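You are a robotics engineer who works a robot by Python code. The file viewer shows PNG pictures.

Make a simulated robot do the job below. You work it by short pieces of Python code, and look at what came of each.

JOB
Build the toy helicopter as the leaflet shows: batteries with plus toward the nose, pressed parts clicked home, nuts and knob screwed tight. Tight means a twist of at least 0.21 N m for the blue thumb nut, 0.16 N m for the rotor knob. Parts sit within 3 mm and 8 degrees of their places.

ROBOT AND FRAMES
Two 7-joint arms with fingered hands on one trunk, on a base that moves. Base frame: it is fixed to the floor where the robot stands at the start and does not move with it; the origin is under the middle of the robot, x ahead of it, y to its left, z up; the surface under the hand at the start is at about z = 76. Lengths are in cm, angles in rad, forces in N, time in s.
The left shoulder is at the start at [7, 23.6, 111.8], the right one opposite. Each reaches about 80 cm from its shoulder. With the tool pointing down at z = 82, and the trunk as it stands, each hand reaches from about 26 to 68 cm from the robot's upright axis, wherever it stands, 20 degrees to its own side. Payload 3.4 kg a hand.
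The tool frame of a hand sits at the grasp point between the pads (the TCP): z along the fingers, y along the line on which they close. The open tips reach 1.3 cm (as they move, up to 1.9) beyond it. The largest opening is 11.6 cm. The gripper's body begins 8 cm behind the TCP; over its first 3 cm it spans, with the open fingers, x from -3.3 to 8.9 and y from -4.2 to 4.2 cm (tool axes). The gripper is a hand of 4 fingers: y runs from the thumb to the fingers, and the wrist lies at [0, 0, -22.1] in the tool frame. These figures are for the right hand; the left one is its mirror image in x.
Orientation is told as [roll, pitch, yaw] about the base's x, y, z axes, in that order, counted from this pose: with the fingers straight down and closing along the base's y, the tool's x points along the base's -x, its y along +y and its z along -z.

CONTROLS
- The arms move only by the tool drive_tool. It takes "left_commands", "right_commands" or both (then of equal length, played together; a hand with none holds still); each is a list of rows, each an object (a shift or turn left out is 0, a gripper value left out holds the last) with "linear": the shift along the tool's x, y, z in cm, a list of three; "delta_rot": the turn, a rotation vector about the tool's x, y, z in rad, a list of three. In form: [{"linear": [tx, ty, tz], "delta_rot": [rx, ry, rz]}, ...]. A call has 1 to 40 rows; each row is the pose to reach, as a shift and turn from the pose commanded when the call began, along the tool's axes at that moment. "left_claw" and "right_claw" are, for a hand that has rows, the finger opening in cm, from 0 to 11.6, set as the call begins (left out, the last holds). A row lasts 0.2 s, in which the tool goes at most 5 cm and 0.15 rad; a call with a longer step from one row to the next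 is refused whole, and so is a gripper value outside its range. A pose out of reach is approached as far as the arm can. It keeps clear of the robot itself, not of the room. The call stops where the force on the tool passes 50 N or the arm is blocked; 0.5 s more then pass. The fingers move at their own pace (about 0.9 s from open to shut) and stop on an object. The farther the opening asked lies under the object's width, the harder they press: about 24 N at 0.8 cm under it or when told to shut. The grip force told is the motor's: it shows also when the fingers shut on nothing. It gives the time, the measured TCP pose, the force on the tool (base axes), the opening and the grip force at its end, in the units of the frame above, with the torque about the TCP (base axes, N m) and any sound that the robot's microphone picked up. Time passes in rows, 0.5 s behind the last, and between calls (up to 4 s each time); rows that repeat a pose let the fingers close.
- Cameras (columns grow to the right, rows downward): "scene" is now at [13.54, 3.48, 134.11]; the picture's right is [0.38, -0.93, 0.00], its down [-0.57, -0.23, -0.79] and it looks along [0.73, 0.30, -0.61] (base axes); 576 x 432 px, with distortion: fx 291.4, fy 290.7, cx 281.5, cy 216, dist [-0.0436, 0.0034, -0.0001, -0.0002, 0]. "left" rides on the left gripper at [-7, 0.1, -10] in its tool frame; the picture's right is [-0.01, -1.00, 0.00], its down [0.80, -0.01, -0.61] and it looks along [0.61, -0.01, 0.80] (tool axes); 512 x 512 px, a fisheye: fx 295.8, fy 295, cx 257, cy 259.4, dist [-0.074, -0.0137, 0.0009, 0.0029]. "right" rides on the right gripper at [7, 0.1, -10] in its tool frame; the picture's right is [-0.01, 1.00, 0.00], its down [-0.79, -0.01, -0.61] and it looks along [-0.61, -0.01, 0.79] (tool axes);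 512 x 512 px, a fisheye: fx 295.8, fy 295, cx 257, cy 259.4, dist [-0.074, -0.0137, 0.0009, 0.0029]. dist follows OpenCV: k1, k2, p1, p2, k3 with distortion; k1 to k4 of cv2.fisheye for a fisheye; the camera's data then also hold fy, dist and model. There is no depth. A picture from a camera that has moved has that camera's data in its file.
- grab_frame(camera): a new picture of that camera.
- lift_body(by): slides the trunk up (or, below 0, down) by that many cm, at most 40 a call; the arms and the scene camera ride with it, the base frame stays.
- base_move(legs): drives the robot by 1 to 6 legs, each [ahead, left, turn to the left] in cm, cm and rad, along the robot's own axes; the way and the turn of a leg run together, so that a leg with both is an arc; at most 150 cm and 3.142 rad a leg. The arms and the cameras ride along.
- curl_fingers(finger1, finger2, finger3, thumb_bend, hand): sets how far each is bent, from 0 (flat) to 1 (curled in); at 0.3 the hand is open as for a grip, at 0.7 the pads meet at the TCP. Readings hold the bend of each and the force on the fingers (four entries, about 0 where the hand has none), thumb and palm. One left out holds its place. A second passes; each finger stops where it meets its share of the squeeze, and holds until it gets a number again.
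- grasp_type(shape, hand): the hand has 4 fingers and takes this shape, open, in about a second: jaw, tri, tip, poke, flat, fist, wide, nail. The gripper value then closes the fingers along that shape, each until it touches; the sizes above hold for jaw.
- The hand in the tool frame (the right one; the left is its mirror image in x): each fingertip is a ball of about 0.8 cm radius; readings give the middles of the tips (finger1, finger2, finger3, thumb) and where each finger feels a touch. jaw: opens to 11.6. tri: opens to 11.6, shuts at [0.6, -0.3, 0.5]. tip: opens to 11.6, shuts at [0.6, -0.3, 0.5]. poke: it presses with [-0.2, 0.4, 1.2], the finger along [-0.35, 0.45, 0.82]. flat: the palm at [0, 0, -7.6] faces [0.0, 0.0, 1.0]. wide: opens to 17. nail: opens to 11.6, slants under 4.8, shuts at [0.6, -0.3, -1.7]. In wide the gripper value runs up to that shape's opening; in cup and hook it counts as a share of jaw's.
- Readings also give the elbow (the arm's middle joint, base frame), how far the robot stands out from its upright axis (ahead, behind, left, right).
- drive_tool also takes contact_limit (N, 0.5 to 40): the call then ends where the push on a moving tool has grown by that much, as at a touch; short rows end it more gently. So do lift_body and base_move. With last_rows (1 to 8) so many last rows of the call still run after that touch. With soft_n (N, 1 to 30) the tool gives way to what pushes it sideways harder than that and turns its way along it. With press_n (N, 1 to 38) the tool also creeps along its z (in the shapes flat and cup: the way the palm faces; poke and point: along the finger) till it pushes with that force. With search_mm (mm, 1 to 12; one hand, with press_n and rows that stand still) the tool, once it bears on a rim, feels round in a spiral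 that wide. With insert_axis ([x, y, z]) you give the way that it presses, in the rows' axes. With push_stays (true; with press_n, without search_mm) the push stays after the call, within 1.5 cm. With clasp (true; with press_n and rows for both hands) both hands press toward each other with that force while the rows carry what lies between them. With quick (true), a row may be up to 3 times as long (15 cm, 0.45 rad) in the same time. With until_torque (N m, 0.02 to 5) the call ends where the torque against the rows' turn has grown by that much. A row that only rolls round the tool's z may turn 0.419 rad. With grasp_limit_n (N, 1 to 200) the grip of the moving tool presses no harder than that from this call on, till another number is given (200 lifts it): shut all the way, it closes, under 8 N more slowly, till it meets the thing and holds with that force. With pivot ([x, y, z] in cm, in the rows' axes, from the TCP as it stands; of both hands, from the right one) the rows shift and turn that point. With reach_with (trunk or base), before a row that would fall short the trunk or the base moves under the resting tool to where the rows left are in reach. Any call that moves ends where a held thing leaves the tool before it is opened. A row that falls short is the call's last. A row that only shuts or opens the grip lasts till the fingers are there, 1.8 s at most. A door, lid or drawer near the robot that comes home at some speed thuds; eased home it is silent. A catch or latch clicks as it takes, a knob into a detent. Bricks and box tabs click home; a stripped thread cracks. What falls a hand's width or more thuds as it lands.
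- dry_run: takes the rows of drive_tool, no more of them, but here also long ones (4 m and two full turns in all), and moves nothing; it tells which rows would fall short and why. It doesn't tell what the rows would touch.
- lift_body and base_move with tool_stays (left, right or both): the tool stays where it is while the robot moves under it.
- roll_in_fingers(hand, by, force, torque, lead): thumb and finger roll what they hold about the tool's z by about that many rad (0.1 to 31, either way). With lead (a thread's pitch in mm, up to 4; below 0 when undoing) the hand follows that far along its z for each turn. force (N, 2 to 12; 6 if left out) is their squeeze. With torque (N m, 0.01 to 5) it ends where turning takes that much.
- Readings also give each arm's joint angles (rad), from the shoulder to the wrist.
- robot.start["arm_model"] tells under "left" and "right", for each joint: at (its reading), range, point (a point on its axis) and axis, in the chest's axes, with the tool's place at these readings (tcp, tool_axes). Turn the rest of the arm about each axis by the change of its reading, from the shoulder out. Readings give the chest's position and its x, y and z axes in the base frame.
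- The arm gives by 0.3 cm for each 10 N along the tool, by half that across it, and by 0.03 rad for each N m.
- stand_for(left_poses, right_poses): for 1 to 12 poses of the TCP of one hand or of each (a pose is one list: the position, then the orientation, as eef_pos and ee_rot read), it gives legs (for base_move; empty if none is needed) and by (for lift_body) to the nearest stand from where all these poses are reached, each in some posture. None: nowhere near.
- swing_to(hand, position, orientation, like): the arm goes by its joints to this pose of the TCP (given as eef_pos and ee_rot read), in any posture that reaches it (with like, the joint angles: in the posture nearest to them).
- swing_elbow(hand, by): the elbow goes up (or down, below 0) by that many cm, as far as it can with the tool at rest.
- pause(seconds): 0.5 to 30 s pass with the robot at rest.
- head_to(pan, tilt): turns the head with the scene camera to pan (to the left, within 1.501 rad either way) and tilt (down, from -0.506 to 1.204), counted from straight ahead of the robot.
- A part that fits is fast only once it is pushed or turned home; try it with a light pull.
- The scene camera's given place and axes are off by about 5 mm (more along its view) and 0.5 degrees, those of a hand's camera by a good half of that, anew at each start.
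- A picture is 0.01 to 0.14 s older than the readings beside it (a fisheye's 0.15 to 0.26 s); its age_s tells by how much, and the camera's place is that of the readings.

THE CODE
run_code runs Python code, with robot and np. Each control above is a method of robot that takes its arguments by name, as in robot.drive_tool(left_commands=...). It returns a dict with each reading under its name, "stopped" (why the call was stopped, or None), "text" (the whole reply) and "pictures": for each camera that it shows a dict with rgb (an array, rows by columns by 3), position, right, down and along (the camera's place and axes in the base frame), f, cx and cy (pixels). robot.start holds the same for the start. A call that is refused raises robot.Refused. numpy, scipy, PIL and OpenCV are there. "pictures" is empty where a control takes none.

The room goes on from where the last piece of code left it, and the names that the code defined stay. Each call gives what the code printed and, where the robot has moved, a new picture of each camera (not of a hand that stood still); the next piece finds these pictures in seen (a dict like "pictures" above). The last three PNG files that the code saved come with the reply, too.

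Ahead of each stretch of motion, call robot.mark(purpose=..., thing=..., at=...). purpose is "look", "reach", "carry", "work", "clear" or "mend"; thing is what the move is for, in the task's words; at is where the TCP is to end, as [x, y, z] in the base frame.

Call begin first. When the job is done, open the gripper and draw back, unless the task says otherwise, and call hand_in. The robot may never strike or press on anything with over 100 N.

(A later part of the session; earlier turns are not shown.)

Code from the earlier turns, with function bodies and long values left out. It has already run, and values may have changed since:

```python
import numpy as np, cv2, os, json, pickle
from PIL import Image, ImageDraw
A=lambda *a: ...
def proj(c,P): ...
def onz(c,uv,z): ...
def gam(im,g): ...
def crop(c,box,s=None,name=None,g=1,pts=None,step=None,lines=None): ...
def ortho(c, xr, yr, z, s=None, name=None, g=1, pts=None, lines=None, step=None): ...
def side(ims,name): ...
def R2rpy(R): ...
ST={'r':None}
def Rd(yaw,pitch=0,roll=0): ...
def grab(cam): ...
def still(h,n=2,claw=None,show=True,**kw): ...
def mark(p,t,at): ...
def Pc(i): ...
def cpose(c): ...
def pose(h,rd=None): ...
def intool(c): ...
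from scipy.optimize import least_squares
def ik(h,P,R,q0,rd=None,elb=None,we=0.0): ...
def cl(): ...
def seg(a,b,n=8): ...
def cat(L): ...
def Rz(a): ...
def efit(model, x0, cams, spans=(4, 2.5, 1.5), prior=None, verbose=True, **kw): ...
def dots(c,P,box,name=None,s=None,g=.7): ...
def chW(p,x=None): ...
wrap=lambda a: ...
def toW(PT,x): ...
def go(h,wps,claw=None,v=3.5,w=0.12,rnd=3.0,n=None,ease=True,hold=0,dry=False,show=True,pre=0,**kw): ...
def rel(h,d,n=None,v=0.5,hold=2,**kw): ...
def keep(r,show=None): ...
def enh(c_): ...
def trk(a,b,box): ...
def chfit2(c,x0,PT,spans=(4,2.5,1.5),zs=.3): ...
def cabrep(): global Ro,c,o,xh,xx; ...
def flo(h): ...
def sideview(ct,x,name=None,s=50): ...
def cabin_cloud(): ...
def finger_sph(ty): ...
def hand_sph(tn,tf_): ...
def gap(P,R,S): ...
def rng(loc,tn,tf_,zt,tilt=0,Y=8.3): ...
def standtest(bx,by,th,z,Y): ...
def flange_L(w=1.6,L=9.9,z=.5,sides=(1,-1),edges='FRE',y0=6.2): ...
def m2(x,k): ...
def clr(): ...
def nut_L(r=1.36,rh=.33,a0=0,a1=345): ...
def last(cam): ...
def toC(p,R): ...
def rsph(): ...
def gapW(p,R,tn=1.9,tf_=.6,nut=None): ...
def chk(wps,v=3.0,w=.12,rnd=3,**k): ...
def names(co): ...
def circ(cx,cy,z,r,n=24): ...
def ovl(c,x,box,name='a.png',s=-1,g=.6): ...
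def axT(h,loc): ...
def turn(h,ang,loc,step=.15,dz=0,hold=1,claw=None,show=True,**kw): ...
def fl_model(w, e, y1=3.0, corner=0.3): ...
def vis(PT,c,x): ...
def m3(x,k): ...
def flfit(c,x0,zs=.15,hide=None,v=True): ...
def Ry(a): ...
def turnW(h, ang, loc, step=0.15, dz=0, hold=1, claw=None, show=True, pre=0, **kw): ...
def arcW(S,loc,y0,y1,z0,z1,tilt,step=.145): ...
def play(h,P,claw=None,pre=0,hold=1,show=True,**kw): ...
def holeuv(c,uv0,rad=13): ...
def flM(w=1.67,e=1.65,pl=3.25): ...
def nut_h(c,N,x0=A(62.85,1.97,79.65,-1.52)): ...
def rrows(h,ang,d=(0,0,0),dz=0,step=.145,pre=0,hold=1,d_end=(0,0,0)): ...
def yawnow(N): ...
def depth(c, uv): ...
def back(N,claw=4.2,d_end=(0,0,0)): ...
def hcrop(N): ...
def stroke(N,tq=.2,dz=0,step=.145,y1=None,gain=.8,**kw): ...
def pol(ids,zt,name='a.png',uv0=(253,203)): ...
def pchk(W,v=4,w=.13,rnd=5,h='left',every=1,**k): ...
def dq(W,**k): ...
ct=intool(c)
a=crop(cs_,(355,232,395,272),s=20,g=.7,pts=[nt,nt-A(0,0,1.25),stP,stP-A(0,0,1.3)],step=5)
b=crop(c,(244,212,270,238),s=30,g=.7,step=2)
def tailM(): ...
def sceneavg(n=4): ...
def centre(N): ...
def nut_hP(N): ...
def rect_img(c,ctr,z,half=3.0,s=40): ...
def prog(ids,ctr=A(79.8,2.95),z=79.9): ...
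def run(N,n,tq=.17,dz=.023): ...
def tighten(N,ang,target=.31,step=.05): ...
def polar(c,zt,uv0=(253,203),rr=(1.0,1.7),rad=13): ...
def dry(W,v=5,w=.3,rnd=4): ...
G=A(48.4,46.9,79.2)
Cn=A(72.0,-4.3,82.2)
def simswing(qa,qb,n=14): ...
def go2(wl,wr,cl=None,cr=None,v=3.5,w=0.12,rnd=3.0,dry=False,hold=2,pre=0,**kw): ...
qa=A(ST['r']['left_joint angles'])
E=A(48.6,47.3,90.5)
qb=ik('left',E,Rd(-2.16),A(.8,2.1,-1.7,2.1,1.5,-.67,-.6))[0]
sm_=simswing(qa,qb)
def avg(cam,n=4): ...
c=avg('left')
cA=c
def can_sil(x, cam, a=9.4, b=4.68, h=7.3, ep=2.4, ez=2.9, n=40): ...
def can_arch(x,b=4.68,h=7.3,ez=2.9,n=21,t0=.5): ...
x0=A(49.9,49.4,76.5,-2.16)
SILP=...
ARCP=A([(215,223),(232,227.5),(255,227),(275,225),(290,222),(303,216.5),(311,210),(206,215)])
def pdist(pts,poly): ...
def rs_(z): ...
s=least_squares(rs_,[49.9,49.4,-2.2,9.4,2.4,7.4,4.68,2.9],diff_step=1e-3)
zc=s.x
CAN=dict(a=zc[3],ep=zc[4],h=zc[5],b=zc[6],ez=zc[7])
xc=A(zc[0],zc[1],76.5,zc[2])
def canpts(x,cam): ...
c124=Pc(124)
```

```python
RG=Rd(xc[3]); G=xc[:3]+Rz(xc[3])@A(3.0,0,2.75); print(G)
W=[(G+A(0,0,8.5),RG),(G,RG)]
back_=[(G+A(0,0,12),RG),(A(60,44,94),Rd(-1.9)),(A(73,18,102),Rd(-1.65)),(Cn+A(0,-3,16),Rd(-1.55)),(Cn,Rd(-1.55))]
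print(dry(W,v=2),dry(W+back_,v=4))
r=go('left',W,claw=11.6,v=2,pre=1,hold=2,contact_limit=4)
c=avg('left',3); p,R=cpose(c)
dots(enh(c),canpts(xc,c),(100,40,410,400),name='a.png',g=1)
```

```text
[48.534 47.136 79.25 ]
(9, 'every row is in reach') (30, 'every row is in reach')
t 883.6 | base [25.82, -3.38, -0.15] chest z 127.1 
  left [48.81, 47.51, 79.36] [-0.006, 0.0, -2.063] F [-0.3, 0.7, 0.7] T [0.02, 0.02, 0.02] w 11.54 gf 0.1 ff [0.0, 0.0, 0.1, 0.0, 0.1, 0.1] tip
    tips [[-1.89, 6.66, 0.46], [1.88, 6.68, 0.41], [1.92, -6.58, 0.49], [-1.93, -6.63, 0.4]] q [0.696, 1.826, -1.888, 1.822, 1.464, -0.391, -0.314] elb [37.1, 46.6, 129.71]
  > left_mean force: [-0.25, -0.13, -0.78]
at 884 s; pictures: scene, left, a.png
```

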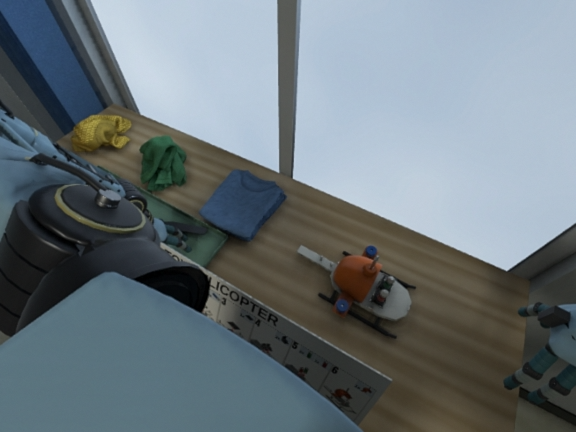

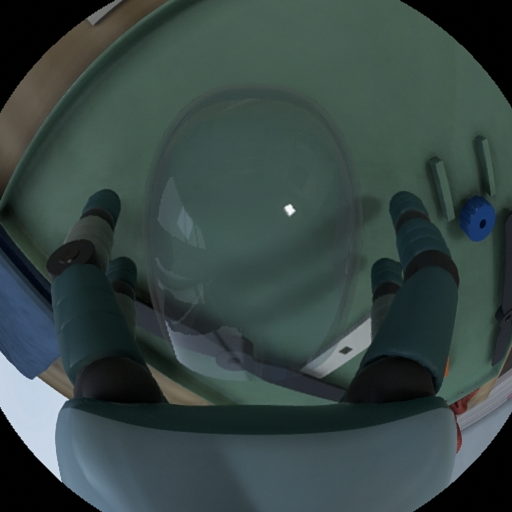

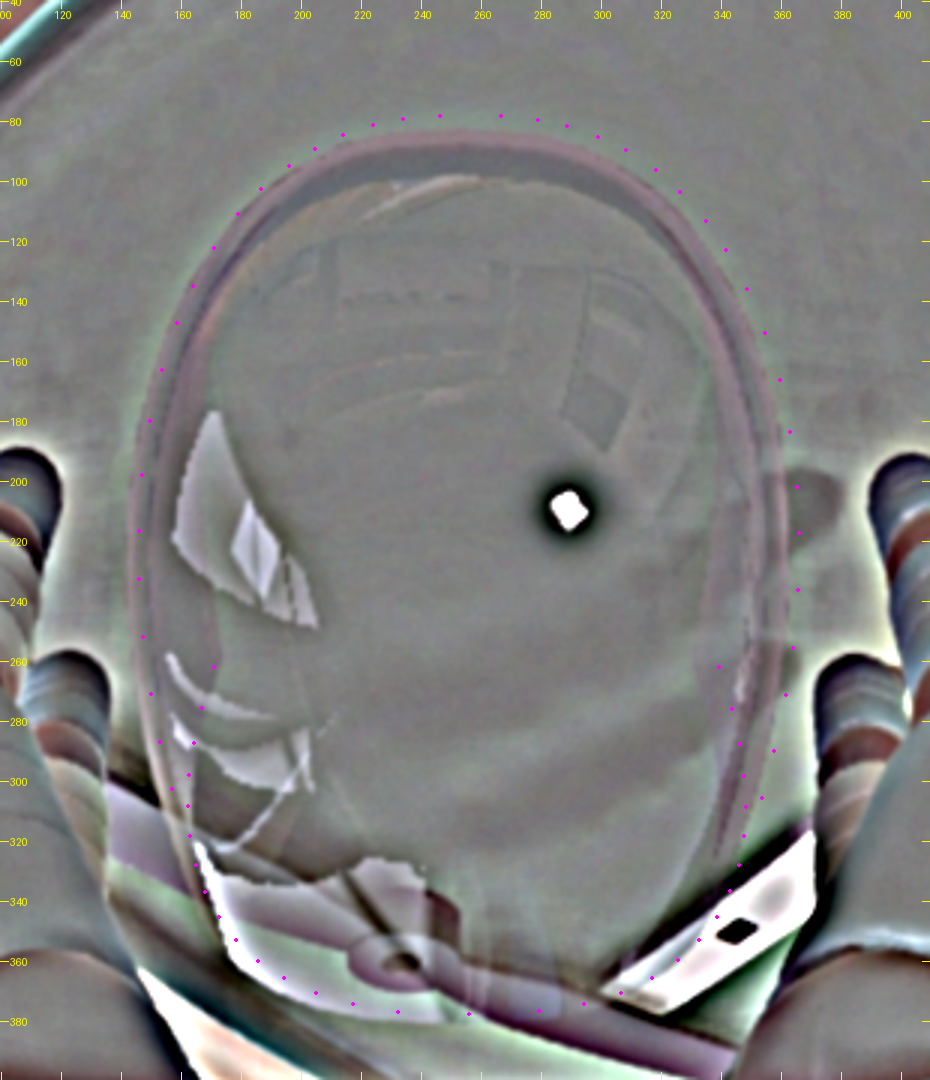

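```python
r=still('left',8,claw=7.0,grasp_limit_n=7)
cB=avg('left',3); crop(enh(cB),(100,40,410,400),name='a.png')
```

```text
t 886.0 | base [25.82, -3.38, -0.15] chest z 127.1 
  left [48.82, 47.51, 79.4] [-0.006, 0.0, -2.063] F [0.6, 0.1, 0.9] T [-0.05, 0.02, 0.01] w 8.72 gf 7.4 ff [4.1, 6.1, 5.9, 0.0, 4.2, 0.0] tip
    tips [[-1.89, 4.97, 0.55], [1.84, 5.07, 0.47], [1.88, -5.29, 0.52], [-1.83, -4.93, 0.43]] q [0.696, 1.827, -1.888, 1.822, 1.466, -0.391, -0.316] elb [37.1, 46.6, 129.71]
  > left_mean force: [0.2, 0.17, 0.37]
  > left_touch: [[-1.76, 4.26, 0.58], [1.9, 4.57, 0.4], [1.92, -4.58, 0.5], [-1.81, -4.24, 0.53]]
at 886 s; pictures: scene, left, a.png
```

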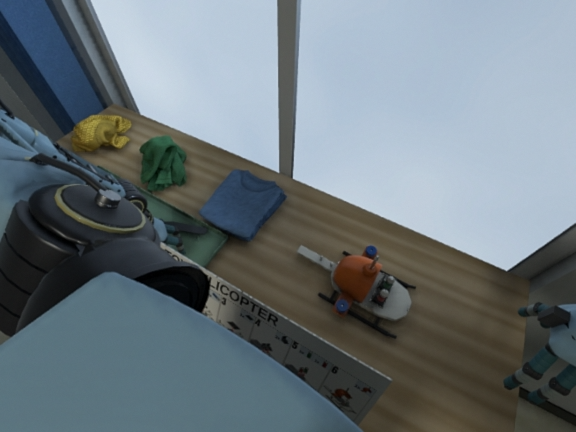

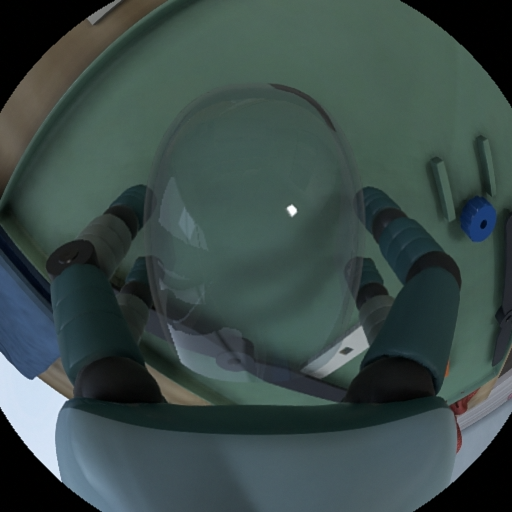

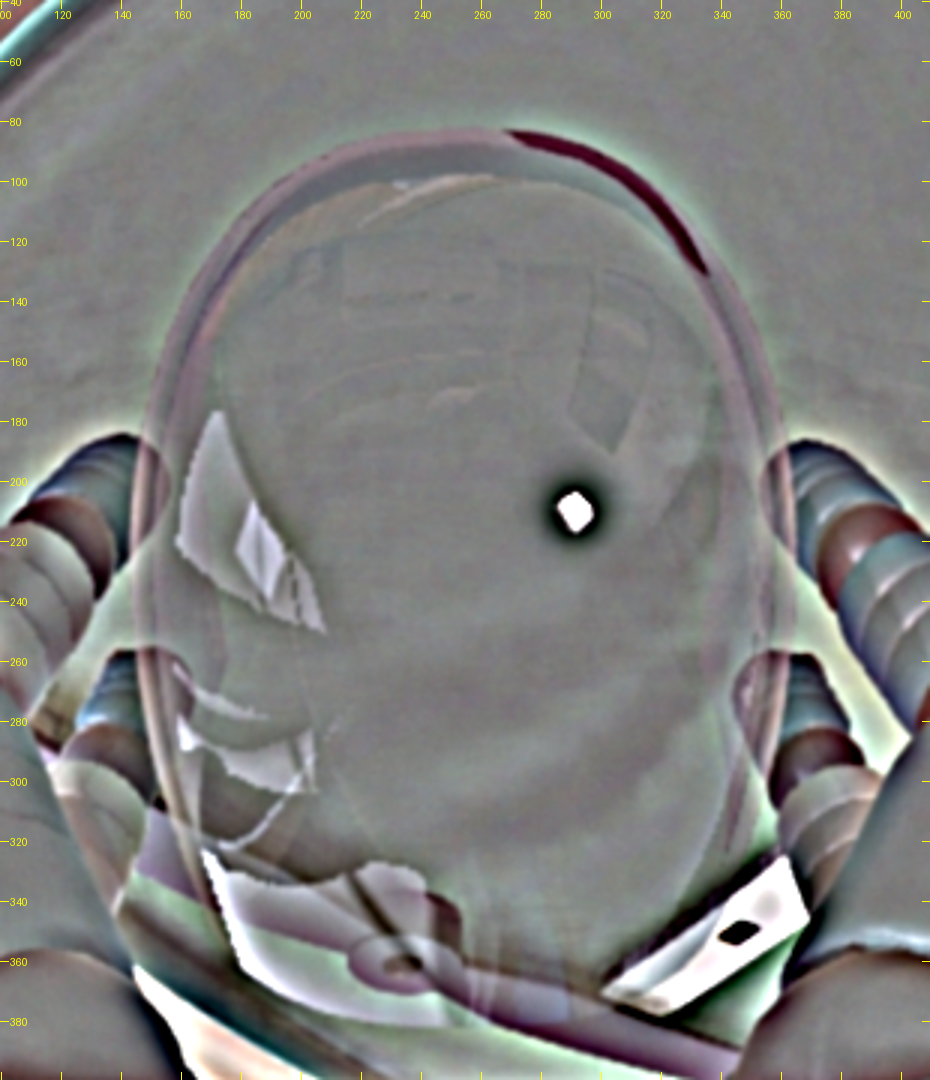

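```python
mark('carry','clear canopy to the nose of the chassis',A(72.15,-3.75,82.45))
r=rel('left',(0,0,3),v=1.0,hold=0)
cC=avg('left',2); print(trk(cB,cC,(275,195,305,225)))
side([crop(enh(x_),(120,60,390,400),s=2) for x_ in (cB,cC)],'a.png')
p,R=pose('left'); RC=Rd(-1.545); HOV=A(72.2,-4.9,90.0)
W=[(p+A(0,0,9),R),(A(60,44,94),Rd(-1.9)),(A(72,18,100.5),Rd(-1.65)),(A(72.2,-1,100.5),RC),(A(72.2,-6,98),RC),(HOV,RC)]
pchk(W,tn=5,tf_=5.2);
```

```text
t 887.5 | base [25.82, -3.38, -0.15] chest z 127.1 
  left [48.71, 47.43, 82.3] [-0.006, 0.0, -2.063] F [0.0, -0.3, -0.5] T [0.0, -0.02, -0.02] w 8.73 gf 7.4 ff [4.0, 5.9, 5.9, 0.1, 4.3, 0.0] tip
    tips [[-1.89, 4.97, 0.55], [1.84, 5.07, 0.47], [1.88, -5.29, 0.52], [-1.83, -4.93, 0.43]] q [0.698, 1.929, -1.834, 1.908, 1.494, -0.454, -0.361] elb [35.56, 46.27, 131.66]
  > left_touch: [[-1.75, 4.31, 0.62], [1.94, 4.6, 0.51], [1.91, -4.62, 0.55], [-1.81, -4.33, 0.51]]
(array([ 0.39, -0.7 ]), 0.993)
leaflet hand/arm, cabin: [(6.2, 15.5, 38.2), (5.6, 16.7, 38.6), (5.4, 18.0, 38.1), (6.3, 19.1, 36.7), (7.0, 20.4, 34.9), (8.7, 21.5, 32.9), (10.8, 21.9, 30.4), (10.7, 22.2, 27.5), (11.8, 22.5, 24.8), (13.1, 22.7, 22.3), (14.5, 22.6, 20.3), (15.9, 22.1, 18.6), (17.2, 20.6, 17.1), (17.8, 19.6, 14.4), (17.9, 18.9, 11.7), (17.7, 18.7, 9.0), (17.5, 18.7, 7.3), (17.3, 18.7, 6.9), (17.0, 18.6, 6.3), (16.9, 18.0, 5.6), (17.1, 17.1, 5.2), (17.5, 16.3, 4.4), (17.8, 16.0, 3.4)]
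q end [ 1.02  0.38 -1.34  1.53  1.07 -1.56  1.28]
dry 23 every row is in reach
at 887 s; pictures: scene, left, a.png
```

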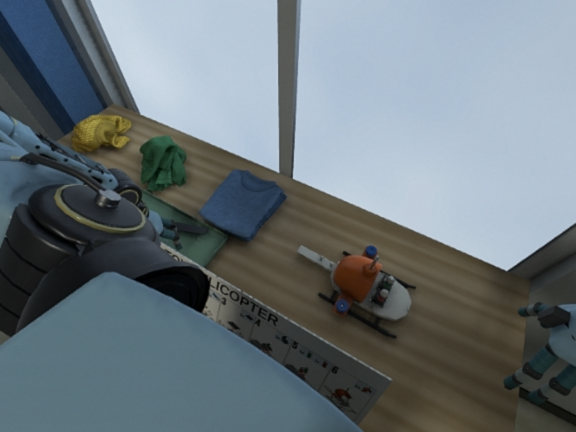

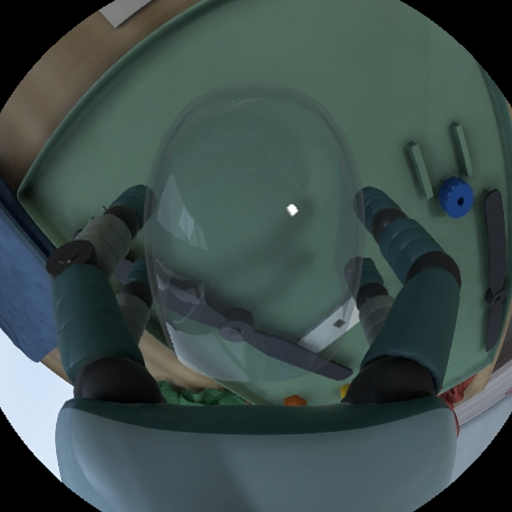

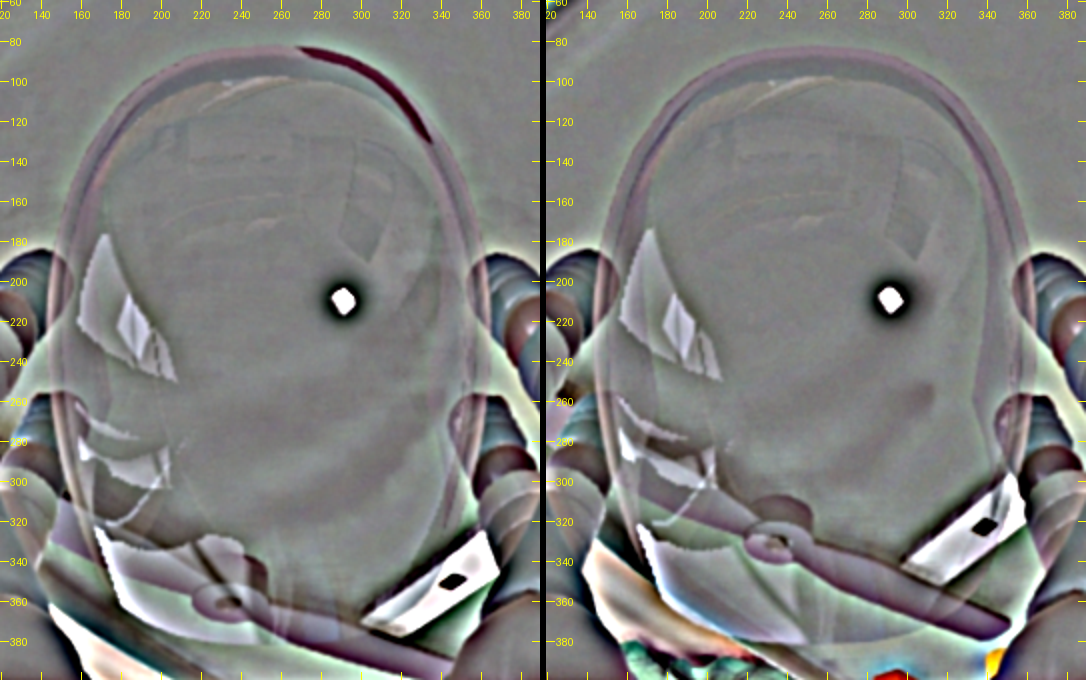

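```python
r=go('left',W,v=3.6,w=.13,rnd=4,hold=3); print(cl())
c=avg('left',3); cD=c; p,R=cpose(c)
xx=A(72.0,2.65,79.6,-1.545)
crop(c,(110,50,400,400),name='a.png',g=.8)
```

```text
t 893.7 | base [25.82, -3.38, -0.15] chest z 127.35 
  left [71.93, -5.02, 89.91] [0.003, 0.002, -1.548] F [0.3, 0.1, -0.8] T [0.0, 0.0, 0.04] w 8.66 gf 7.1 ff [3.4, 6.0, 5.4, 0.0, 3.9, 0.0] tip
    tips [[-1.86, 4.85, 0.44], [1.84, 5.07, 0.47], [1.94, -5.06, 0.49], [-1.83, -4.93, 0.43]] q [0.99, 0.38, -1.312, 1.56, 1.03, -1.58, 1.279] elb [59.64, 23.21, 113.2]
  > left_mean force: [-0.06, -0.02, -0.8]
  > left_touch: [[-1.75, 4.35, 0.5], [1.88, 4.58, 0.47], [1.88, -4.68, 0.52], [-1.7, -4.29, 0.5]]
15.6
at 894 s; pictures: scene, left, a.png
```

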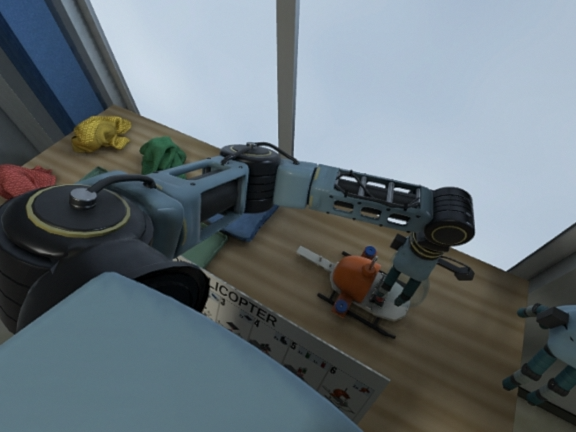

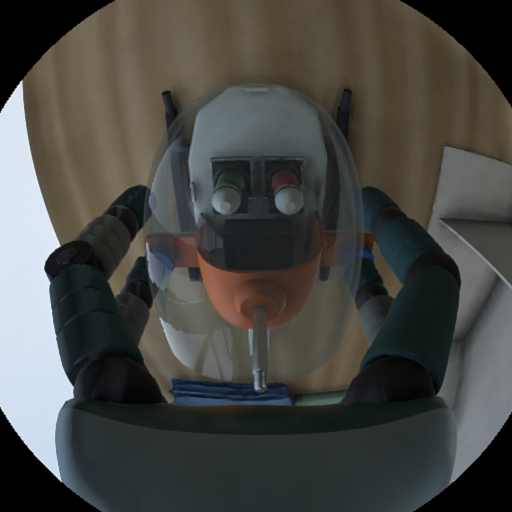

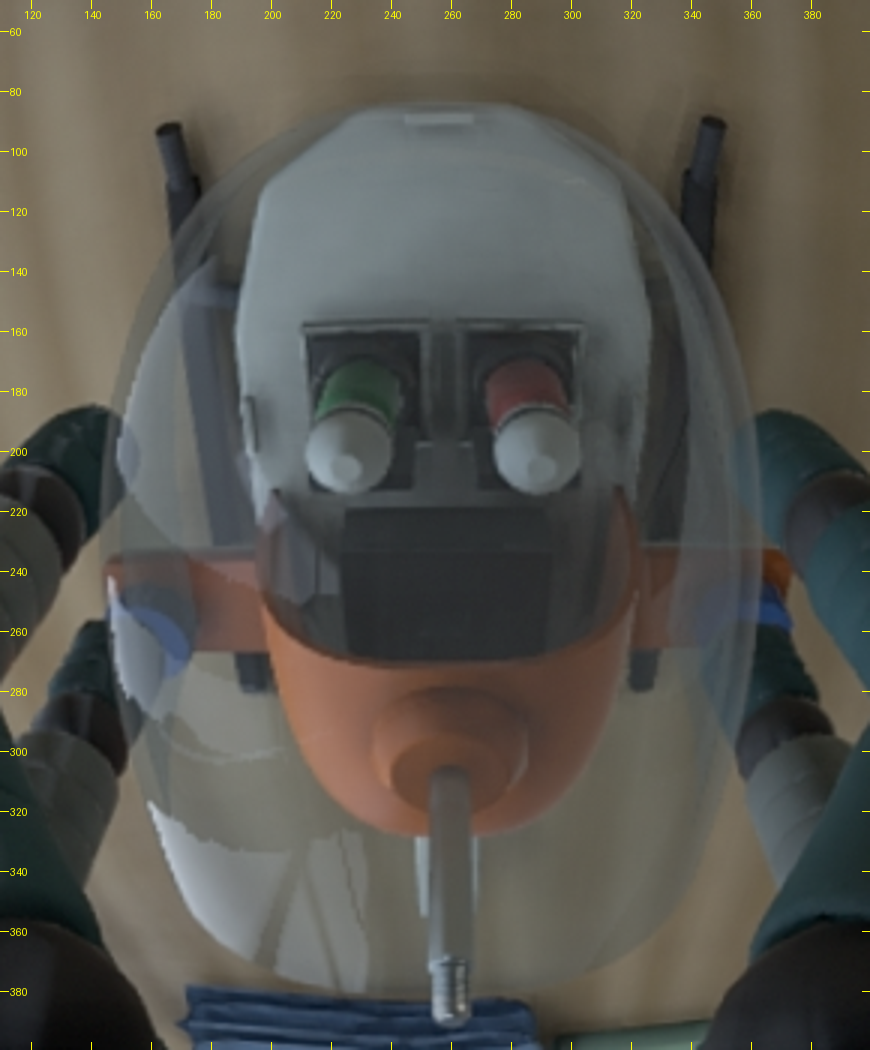

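```python
c=cD
PL=cat([seg((13.42,1.6,0),(13.42,-1.6,0),6)]+[seg((13.3,s*1.95,0),(11.8,s*3.95,0),6) for s in(1,-1)]+[seg((11.4,s*4.22,0),(8.6,s*5.03,0),7) for s in(1,-1)]+[seg((8.0,s*5.12,0),(6.7,s*5.12,0),4) for s in(1,-1)]+[seg((4.6,s*5.12,0),(3.4,s*5.12,0),3) for s in(1,-1)])
x1=efit(lambda x,k:toW(PL,x),xx,[c],spans=(6,3,1.5),prior=[1,1,.3,.1]); 
a=dots(c,np.vstack([toW(PL,x1)[0],chW(A(3.6,4.55,0),x1),chW(A(3.6,-4.55,0),x1),chW(A(3.6,0,7.4),x1),chW(A(1.75,0,13.85),x1),chW(A(13.4,0,0),x1),chW(A(5.65,4.9,0),x1),chW(A(5.65,-4.9,0),x1)]),(170,70,345,400),s=3.2,g=.8)
# canopy in the tool frame
ct=intool(cC)
SIL2=A([(146,245),(145,215),(149,180),(158,148),(172,120),(190,101),(215,87.5),(240,82.7),(262,82.7),(285,86),(310,96),(330,114),(346,142),(357,175),(363,210),(363,245),(150,280),(358,283)])
def can_tool(x,cam):
    # x: origin in tool, yaw of the canopy about tool z; flipped frame has z up
    F=np.diag([-1.,1,-1]); cam2=dict(position=F@A(cam['position'])); P=can_sil(A(-x[0],x[1],-x[2],x[3]),cam2,n=80,**CAN)[0]; Q=can_arch(A(-x[0],x[1],-x[2],x[3]),b=CAN['b'],h=CAN['h'],ez=CAN['ez'],t0=.02,n=41)[0]
    return P@F,Q@F
b=dots(enh(ct),np.vstack(can_tool(A(2.74,0,2.85,0),ct)),(130,70,380,400),s=3.2,g=1)
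side([a,b],'a.png')
```

```text
fit [71.546  2.346 79.491 -1.528] sd [0.046 0.019 0.054 0.006] n 47 med 0.25
Traceback (most recent call last):
  File "code289", line 4, in <module>
    a=dots(c,np.vstack([toW(PL,x1)[0],chW(A(3.6,4.55,0),x1),chW(A(3.6,-4.55,0),x1),chW(A(3.6,0,7.4),x1),chW(A(1.75,0,13.85),x1),chW(A(13.4,0,0),x1),chW(A(5.65,4.9,0),x1),chW(A(5.65,-4.9,0),x1)]),(170,70,345,400),s=3.2,g=.8)
TypeError: 'float' object cannot be interpreted as an integer
at 894 s; pictures: none, as the robot has not moved
```

```python
a=dots(c,np.vstack([toW(PL,x1)[0],chW(A(3.6,4.55,0),x1),chW(A(3.6,-4.55,0),x1),chW(A(3.6,0,7.4),x1),chW(A(1.75,0,13.85),x1),chW(A(13.4,0,0),x1),chW(A(5.65,4.9,0),x1),chW(A(5.65,-4.9,0),x1)]),(170,70,345,400),s=3,g=.8)
ct=intool(cC)
SIL2=A([(146,245),(145,215),(149,180),(158,148),(172,120),(190,101),(215,87.5),(240,82.7),(262,82.7),(285,86),(310,96),(330,114),(346,142),(357,175),(363,210),(363,245),(150,280),(358,283)])
def can_tool(x,cam):
    F=np.diag([-1.,1,-1]); cam2=dict(position=F@A(cam['position'])); xo=A(-x[0],x[1],-x[2],x[3]); P=can_sil(xo,cam2,n=80,**CAN)[0]; Q=can_arch(xo,b=CAN['b'],h=CAN['h'],ez=CAN['ez'],t0=.02,n=41)[0]
    return P@F,Q@F
b=dots(enh(ct),np.vstack(can_tool(A(2.74,0,2.85,0),ct)),(130,70,380,400),s=3,g=1)
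side([a,b],'a.png')
```

```text
at 894 s; pictures: a.png
```

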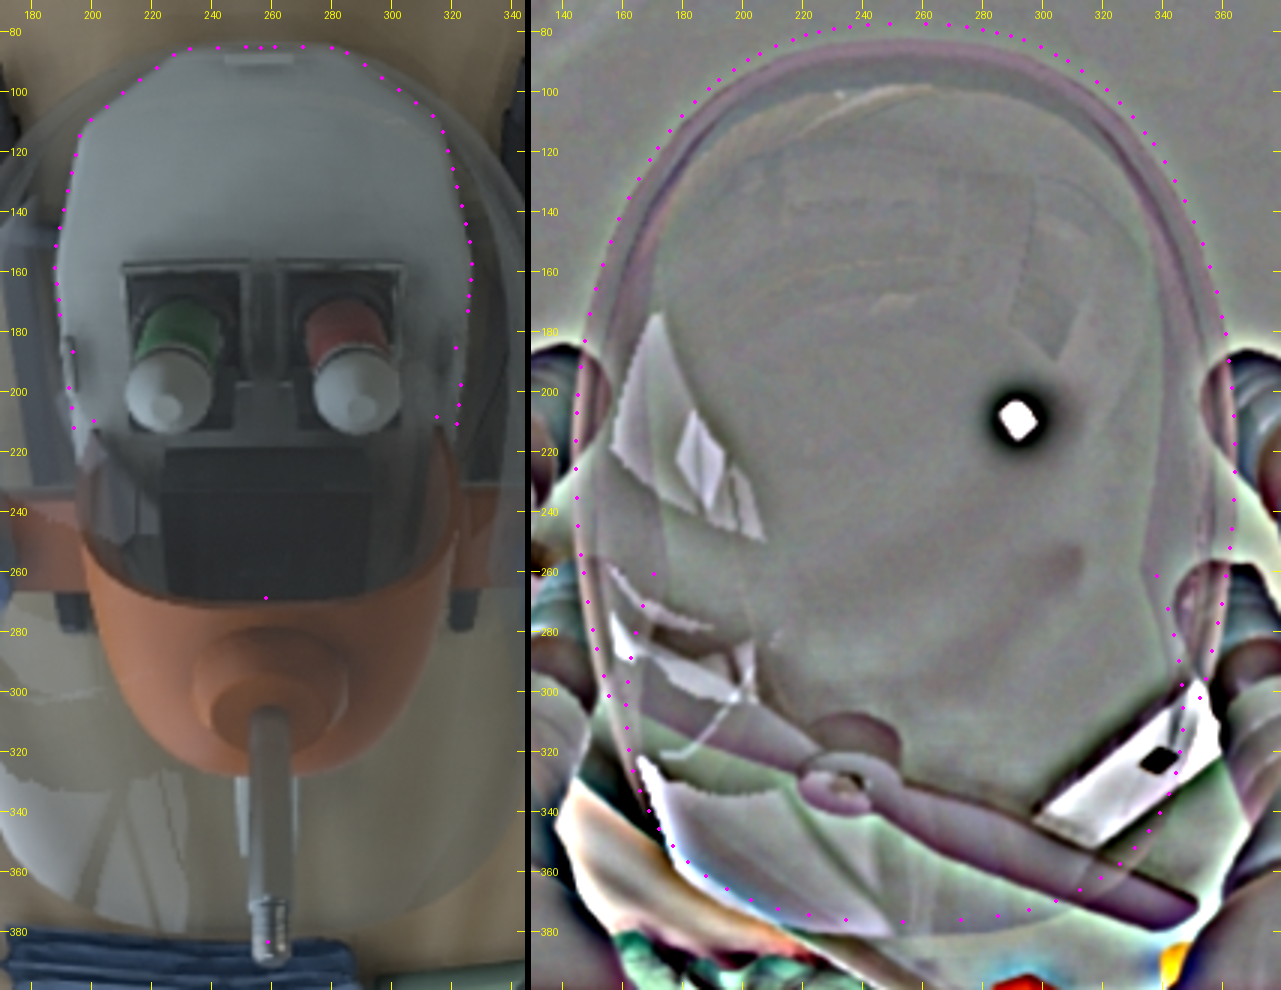

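```python
xx=x1.copy(); CO=A(2.96,0.0,2.85)
print('nose in tool',onz(ct,(251,82.6),2.85),'tab',[Rz(xx[3]).T@(onz(cD,uv,xx[2]+.8)-xx[:3]) for uv in((244,87.5),(267,91))])
RC=Rd(xx[3]); T1=chW(A(3.5+.33,0,1.6),xx)-RC@CO; print(T1)
r=go('left',[(T1+A(0,0,3.5),RC),(T1,RC)],v=1.2,rnd=1,hold=2,contact_limit=3)
c=avg('left',3); cE=c
x1=efit(lambda x,k:toW(PL,x),xx,[c],spans=(6,3,1.5),prior=[1,1,.15,.1])
def canrep(c,x1):
    p,R=cpose(c); o=Rz(x1[3]).T@(p+R@CO-x1[:3]); print('canopy origin in chassis',o.round(2),'dyaw',round(wrap(R2rpy(R)[2]-x1[3]),3)); return o
canrep(c,x1)
e=enh(c); e['rgb']=(e['rgb']*.5+gam(c['rgb'],.8)*.5).astype(np.uint8); crop(e,(130,60,380,390),name='a.png')
```

```text
nose in tool [-6.543  0.179  2.85 ] tab [array([13.318,  0.801,  0.8  ]), array([13.039, -0.687,  0.8  ])]
[71.839 -4.438 83.941]
t 896.9 | base [25.82, -3.38, -0.15] chest z 127.21 
  left [71.76, -4.41, 83.84] [0.001, 0.004, -1.532] F [0.3, 0.2, -0.2] T [0.0, -0.04, 0.02] w 8.66 gf 7.1 ff [3.5, 5.9, 5.5, 0.1, 3.9, 0.0] tip
    tips [[-1.86, 4.85, 0.44], [1.84, 5.07, 0.47], [1.94, -5.06, 0.49], [-1.83, -4.93, 0.43]] q [0.925, 0.361, -1.382, 1.443, 0.977, -1.442, 1.255] elb [58.99, 22.75, 111.36]
  > left_mean force: [-0.27, -0.35, -0.38]
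  > left_touch: [[-1.83, 4.23, 0.54], [1.94, 4.62, 0.46], [1.9, -4.57, 0.55], [-1.77, -4.27, 0.42]]
fit [71.578  2.26  79.432 -1.532] sd [0.034 0.013 0.032 0.004] n 42 med 0.27
canopy origin in chassis [3.72 0.07 1.68] dyaw 0.003
at 897 s; pictures: scene, left, a.png
```

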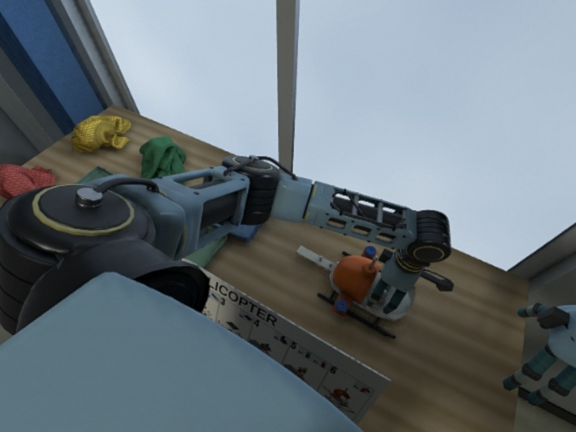

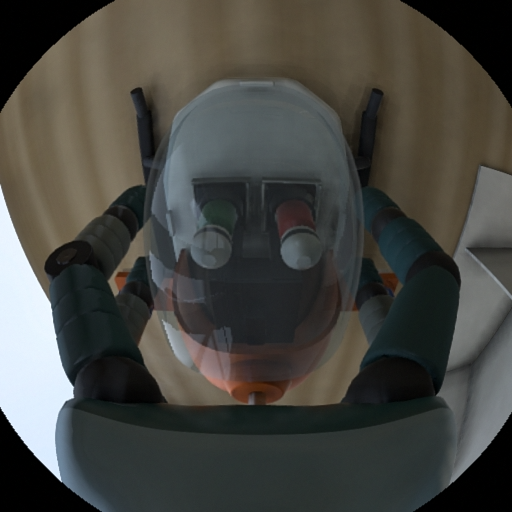

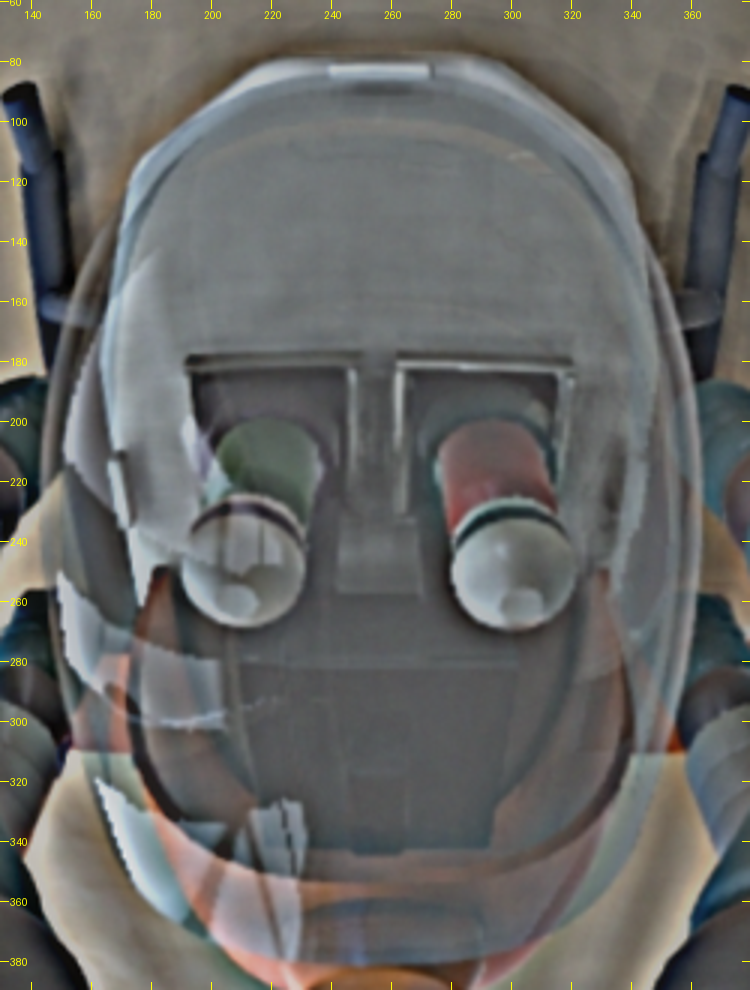

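```python
rows=[dict(linear=[.22*k,0,z]) for k,z in ((.5,.05),(1,.15),(1,.3),(1,.45))]+[dict(linear=[.22,0,z]) for z in np.arange(.65,2.0,.2).tolist()]
r=keep(robot.drive_tool(left_commands=rows,contact_limit=4),'left')
c=avg('left',3); x1=efit(lambda x,k:toW(PL,x),x1,[c],spans=(6,3,1.5),prior=[1,1,.15,.1]); canrep(c,x1)
def mix(c): e=enh(c); e['rgb']=(e['rgb']*.5+gam(c['rgb'],.8)*.5).astype(np.uint8); return e
crop(mix(c),(130,60,380,400),name='a.png')
```

```text
t 899.5 | base [25.82, -3.38, -0.15] chest z 127.21 | STOP: stopped in row 11 (left hand): the force on the tool changed by as much as was asked; the commanded pose now l
  left [71.89, -4.07, 82.78] [-0.001, 0.0, -1.531] F [-0.5, -1.0, 0.1] T [-0.09, 0.01, -0.01] w 8.65 gf 7.3 ff [3.4, 6.0, 5.6, 0.1, 4.2, 0.0] tip
    tips [[-1.86, 4.85, 0.44], [1.84, 5.07, 0.47], [1.94, -5.06, 0.49], [-1.83, -4.93, 0.43]] q [0.908, 0.36, -1.384, 1.421, 0.967, -1.415, 1.241] elb [58.35, 22.87, 111.2]
  > left_touch: [[-1.82, 4.28, 0.57], [1.92, 4.62, 0.5], [1.95, -4.63, 0.46], [-1.77, -4.25, 0.48]]
fit [71.473  2.109 79.359 -1.521] sd [0.039 0.012 0.032 0.005] n 43 med 0.26
canopy origin in chassis [3.54 0.13 0.53] dyaw -0.008
at 900 s; pictures: scene, left, a.png
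```

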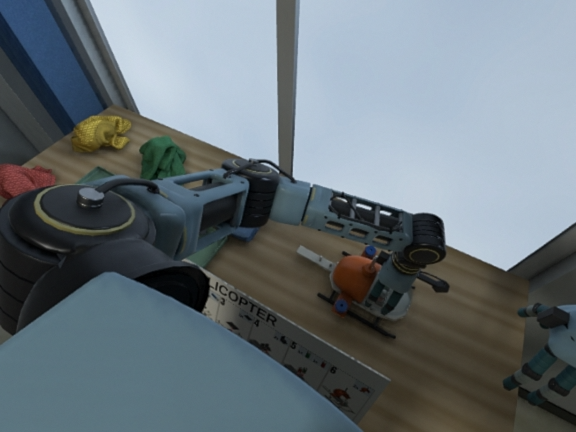

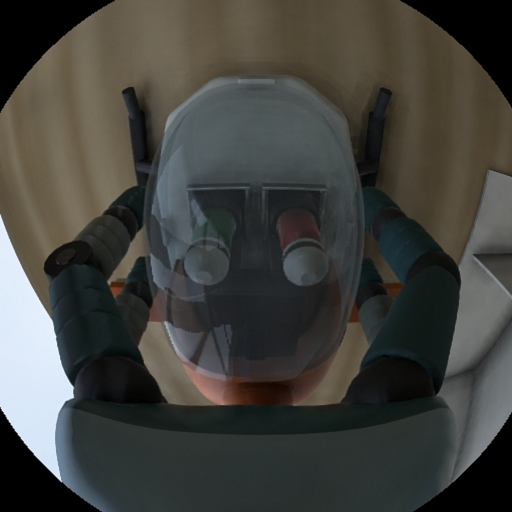

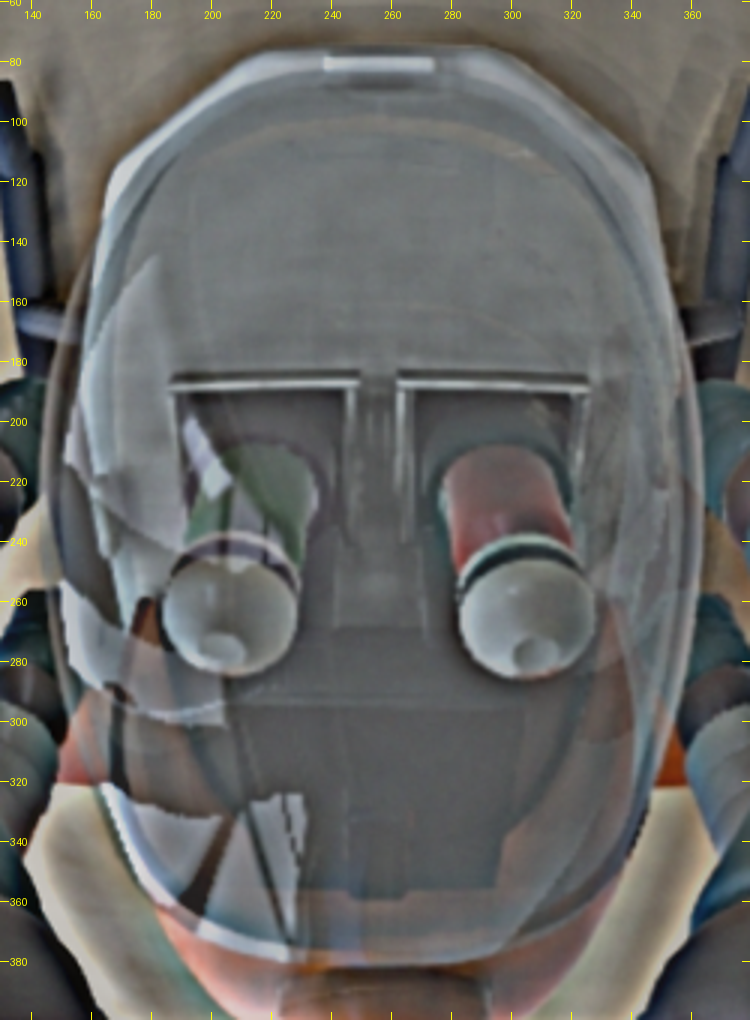

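```python
mark('work','press the clear canopy home',pose('left')[0]-A(0,0,.4))
rows=[dict(linear=[0,-.13*k,0]) for k in (.5,1,1,1,1,1,1,1)]
r=keep(robot.drive_tool(left_commands=rows,press_n=7),'left')
c=avg('left',3); x1=efit(lambda x,k:toW(PL,x),x1,[c],spans=(6,3,1.5),prior=[1,1,.15,.1]); canrep(c,x1)
crop(mix(c),(130,60,380,400),name='a.png')
```

```text
t 901.4 | base [25.82, -3.38, -0.15] chest z 127.22 
  left [71.67, -4.19, 82.61] [0.001, 0.0, -1.531] F [1.6, -1.9, 6.4] T [-0.08, 0.01, 0.0] w 8.62 gf 6.7 ff [3.7, 6.5, 5.2, 0.0, 3.8, 0.1] tip
    tips [[-1.86, 4.85, 0.44], [1.84, 5.07, 0.47], [1.94, -5.06, 0.49], [-1.93, -4.8, 0.55]] q [0.904, 0.36, -1.386, 1.422, 0.962, -1.412, 1.243] elb [58.3, 23.29, 111.19]
  > left_mean force: [1.71, -1.08, 5.34]
  > left_touch: [[-1.74, 4.41, 0.48], [1.87, 4.65, 0.46], [1.87, -4.51, 0.71], [-1.8, -4.23, 0.45]]
fit [71.642  2.126 79.428 -1.537] sd [0.033 0.013 0.039 0.004] n 40 med 0.31
canopy origin in chassis [ 3.57 -0.02  0.27] dyaw 0.005
at 901 s; pictures: scene, a.png
```

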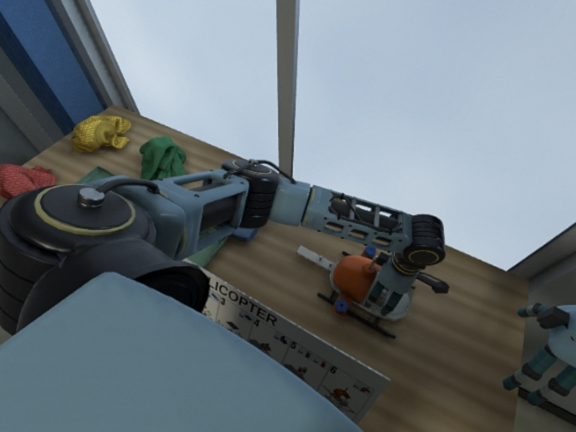

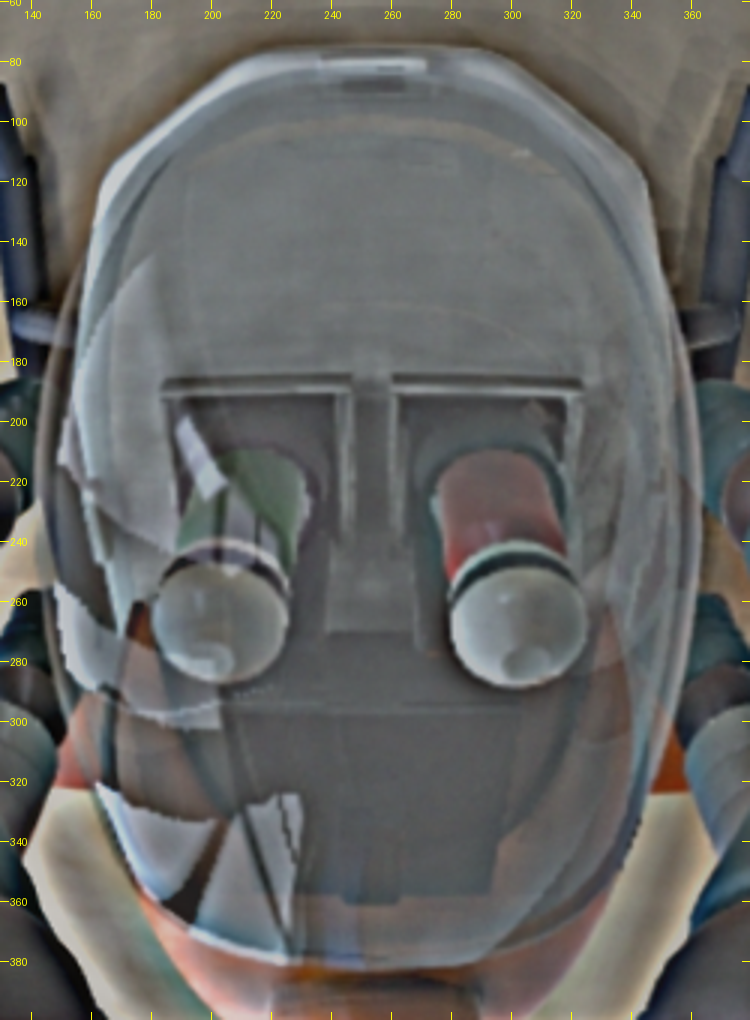

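```python
r=still('left',3,claw=6.5,grasp_limit_n=14,show=False); print(r['left_finger forces'],r['left_force'])
rows=[dict(linear=[0,.04,0])]*8
r=keep(robot.drive_tool(left_commands=rows,press_n=16),'left'); print([l for l in r['text'].split('\n') if 'heard' in l or 'sound' in l])
c=avg('left',3); x1=efit(lambda x,k:toW(PL,x),x1,[c],spans=(6,3,1.5),prior=[1,1,.15,.1]); canrep(c,x1)
crop(mix(c),(130,60,380,400),name='a.png')
```

```text
[9.8, 12.8, 11.3, 0.0, 10.5, 0.0] [1.1, -1.4, 6.0]
t 904.0 | base [25.82, -3.38, -0.15] chest z 127.17 
  left [71.61, -4.19, 82.38] [-0.001, -0.003, -1.531] F [-1.5, -0.5, 16.1] T [-0.07, 0.16, 0.0] w 8.34 gf 14.1 ff [9.9, 12.6, 12.3, 0.0, 11.3, 0.1] tip
    tips [[-1.86, 4.85, 0.44], [1.84, 5.07, 0.47], [1.91, -4.92, 0.48], [-1.92, -4.68, 0.49]] q [0.902, 0.354, -1.384, 1.405, 0.963, -1.405, 1.232] elb [58.3, 22.92, 111.13]
  > left_mean force: [-0.53, -1.3, 13.6]
  > left_touch: [[-1.81, 4.32, 0.49], [1.92, 4.6, 0.49], [1.94, -4.5, 0.62], [-1.73, -4.19, 0.51]]
[]
fit [71.437  2.199 79.282 -1.522] sd [0.037 0.013 0.029 0.005] n 41 med 0.26
canopy origin in chassis [3.64 0.02 0.27] dyaw -0.01
at 904 s; pictures: scene, a.png
```

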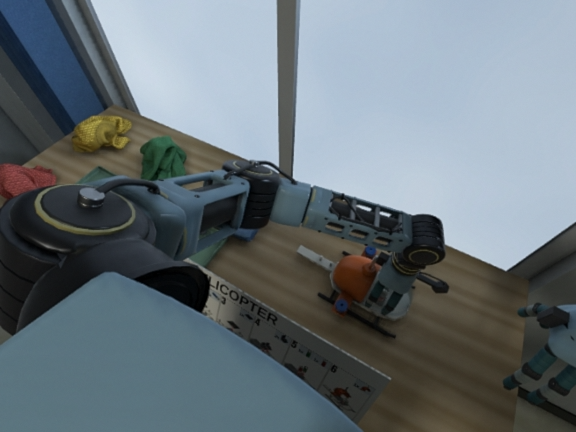

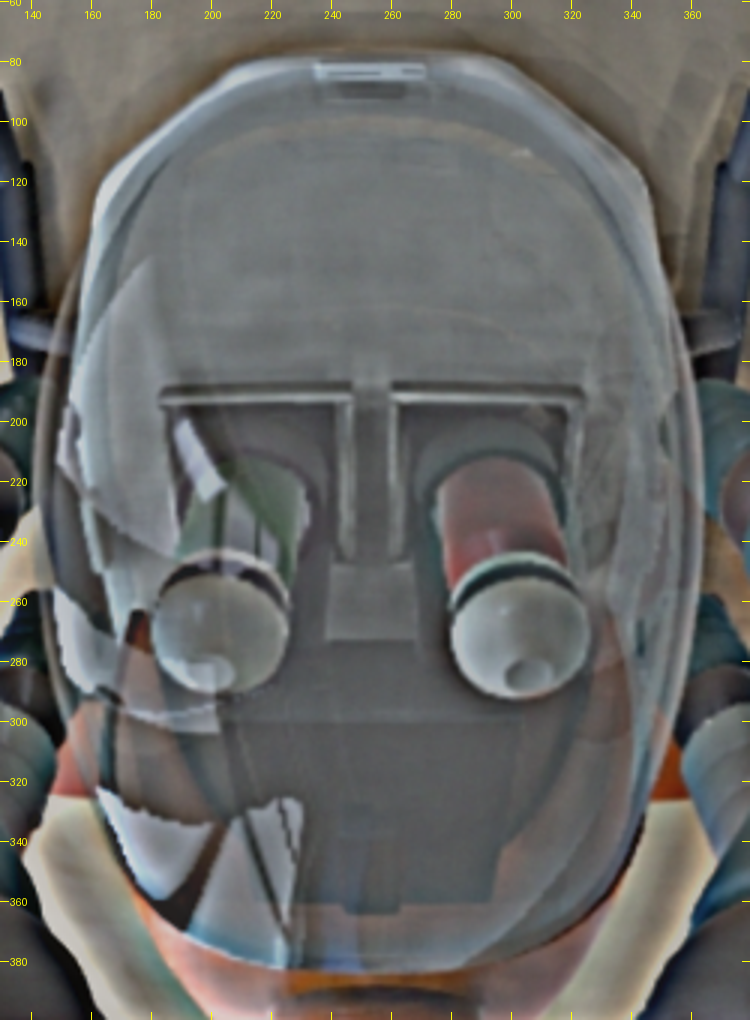

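```python
cF=avg('left',6); cr_=avg('right',4)
a=crop(mix(cF),(215,65,295,110),s=10,step=5); b=crop(mix(cF),(215,355,295,400),s=10,step=5)
im=Image.new('RGB',(800,900)); im.paste(a,(0,0)); im.paste(b,(0,450))
uv=proj(cr_,chW(A(9,0,2),x1)).round().astype(int)
d=crop(mix(cr_),(uv[0]-50,uv[1]-50,uv[0]+50,uv[1]+50),s=9)
side([im,d],'a.png')
ims=[]
for i in (84,97,112,147):
    ci=Pc(i)
    for T_ in (A(13.2,0,.3),A(5.65,4.9,.3),A(5.65,-4.9,.3)):
        uv=proj(ci,chW(T_,A(71.475,2.462,79.58,-1.522))).round().astype(int)
        if 25<uv[0]<487 and 25<uv[1]<400: ims.append(crop(ci,(uv[0]-24,uv[1]-24,uv[0]+24,uv[1]+24),s=6,g=.9)); print(i,T_,uv)
im=Image.new('RGB',(288*4,288*3))
for k,q in enumerate(ims[:12]): im.paste(q,(288*(k%4),288*(k//4)))
im.save('b.png')
```

```text
84 [13.2  0.   0.3] [106 159]
84 [5.65 4.9  0.3 ] [251 235]
84 [ 5.65 -4.9   0.3 ] [251  50]
97 [13.2  0.   0.3] [149 202]
97 [5.65 4.9  0.3 ] [268 264]
97 [ 5.65 -4.9   0.3 ] [273 121]
112 [13.2  0.   0.3] [348 243]
112 [5.65 4.9  0.3 ] [238 173]
112 [ 5.65 -4.9   0.3 ] [241 294]
147 [13.2  0.   0.3] [248 164]
147 [5.65 4.9  0.3 ] [159 312]
147 [ 5.65 -4.9   0.3 ] [348 309]
at 904 s; pictures: a.png, b.png
```

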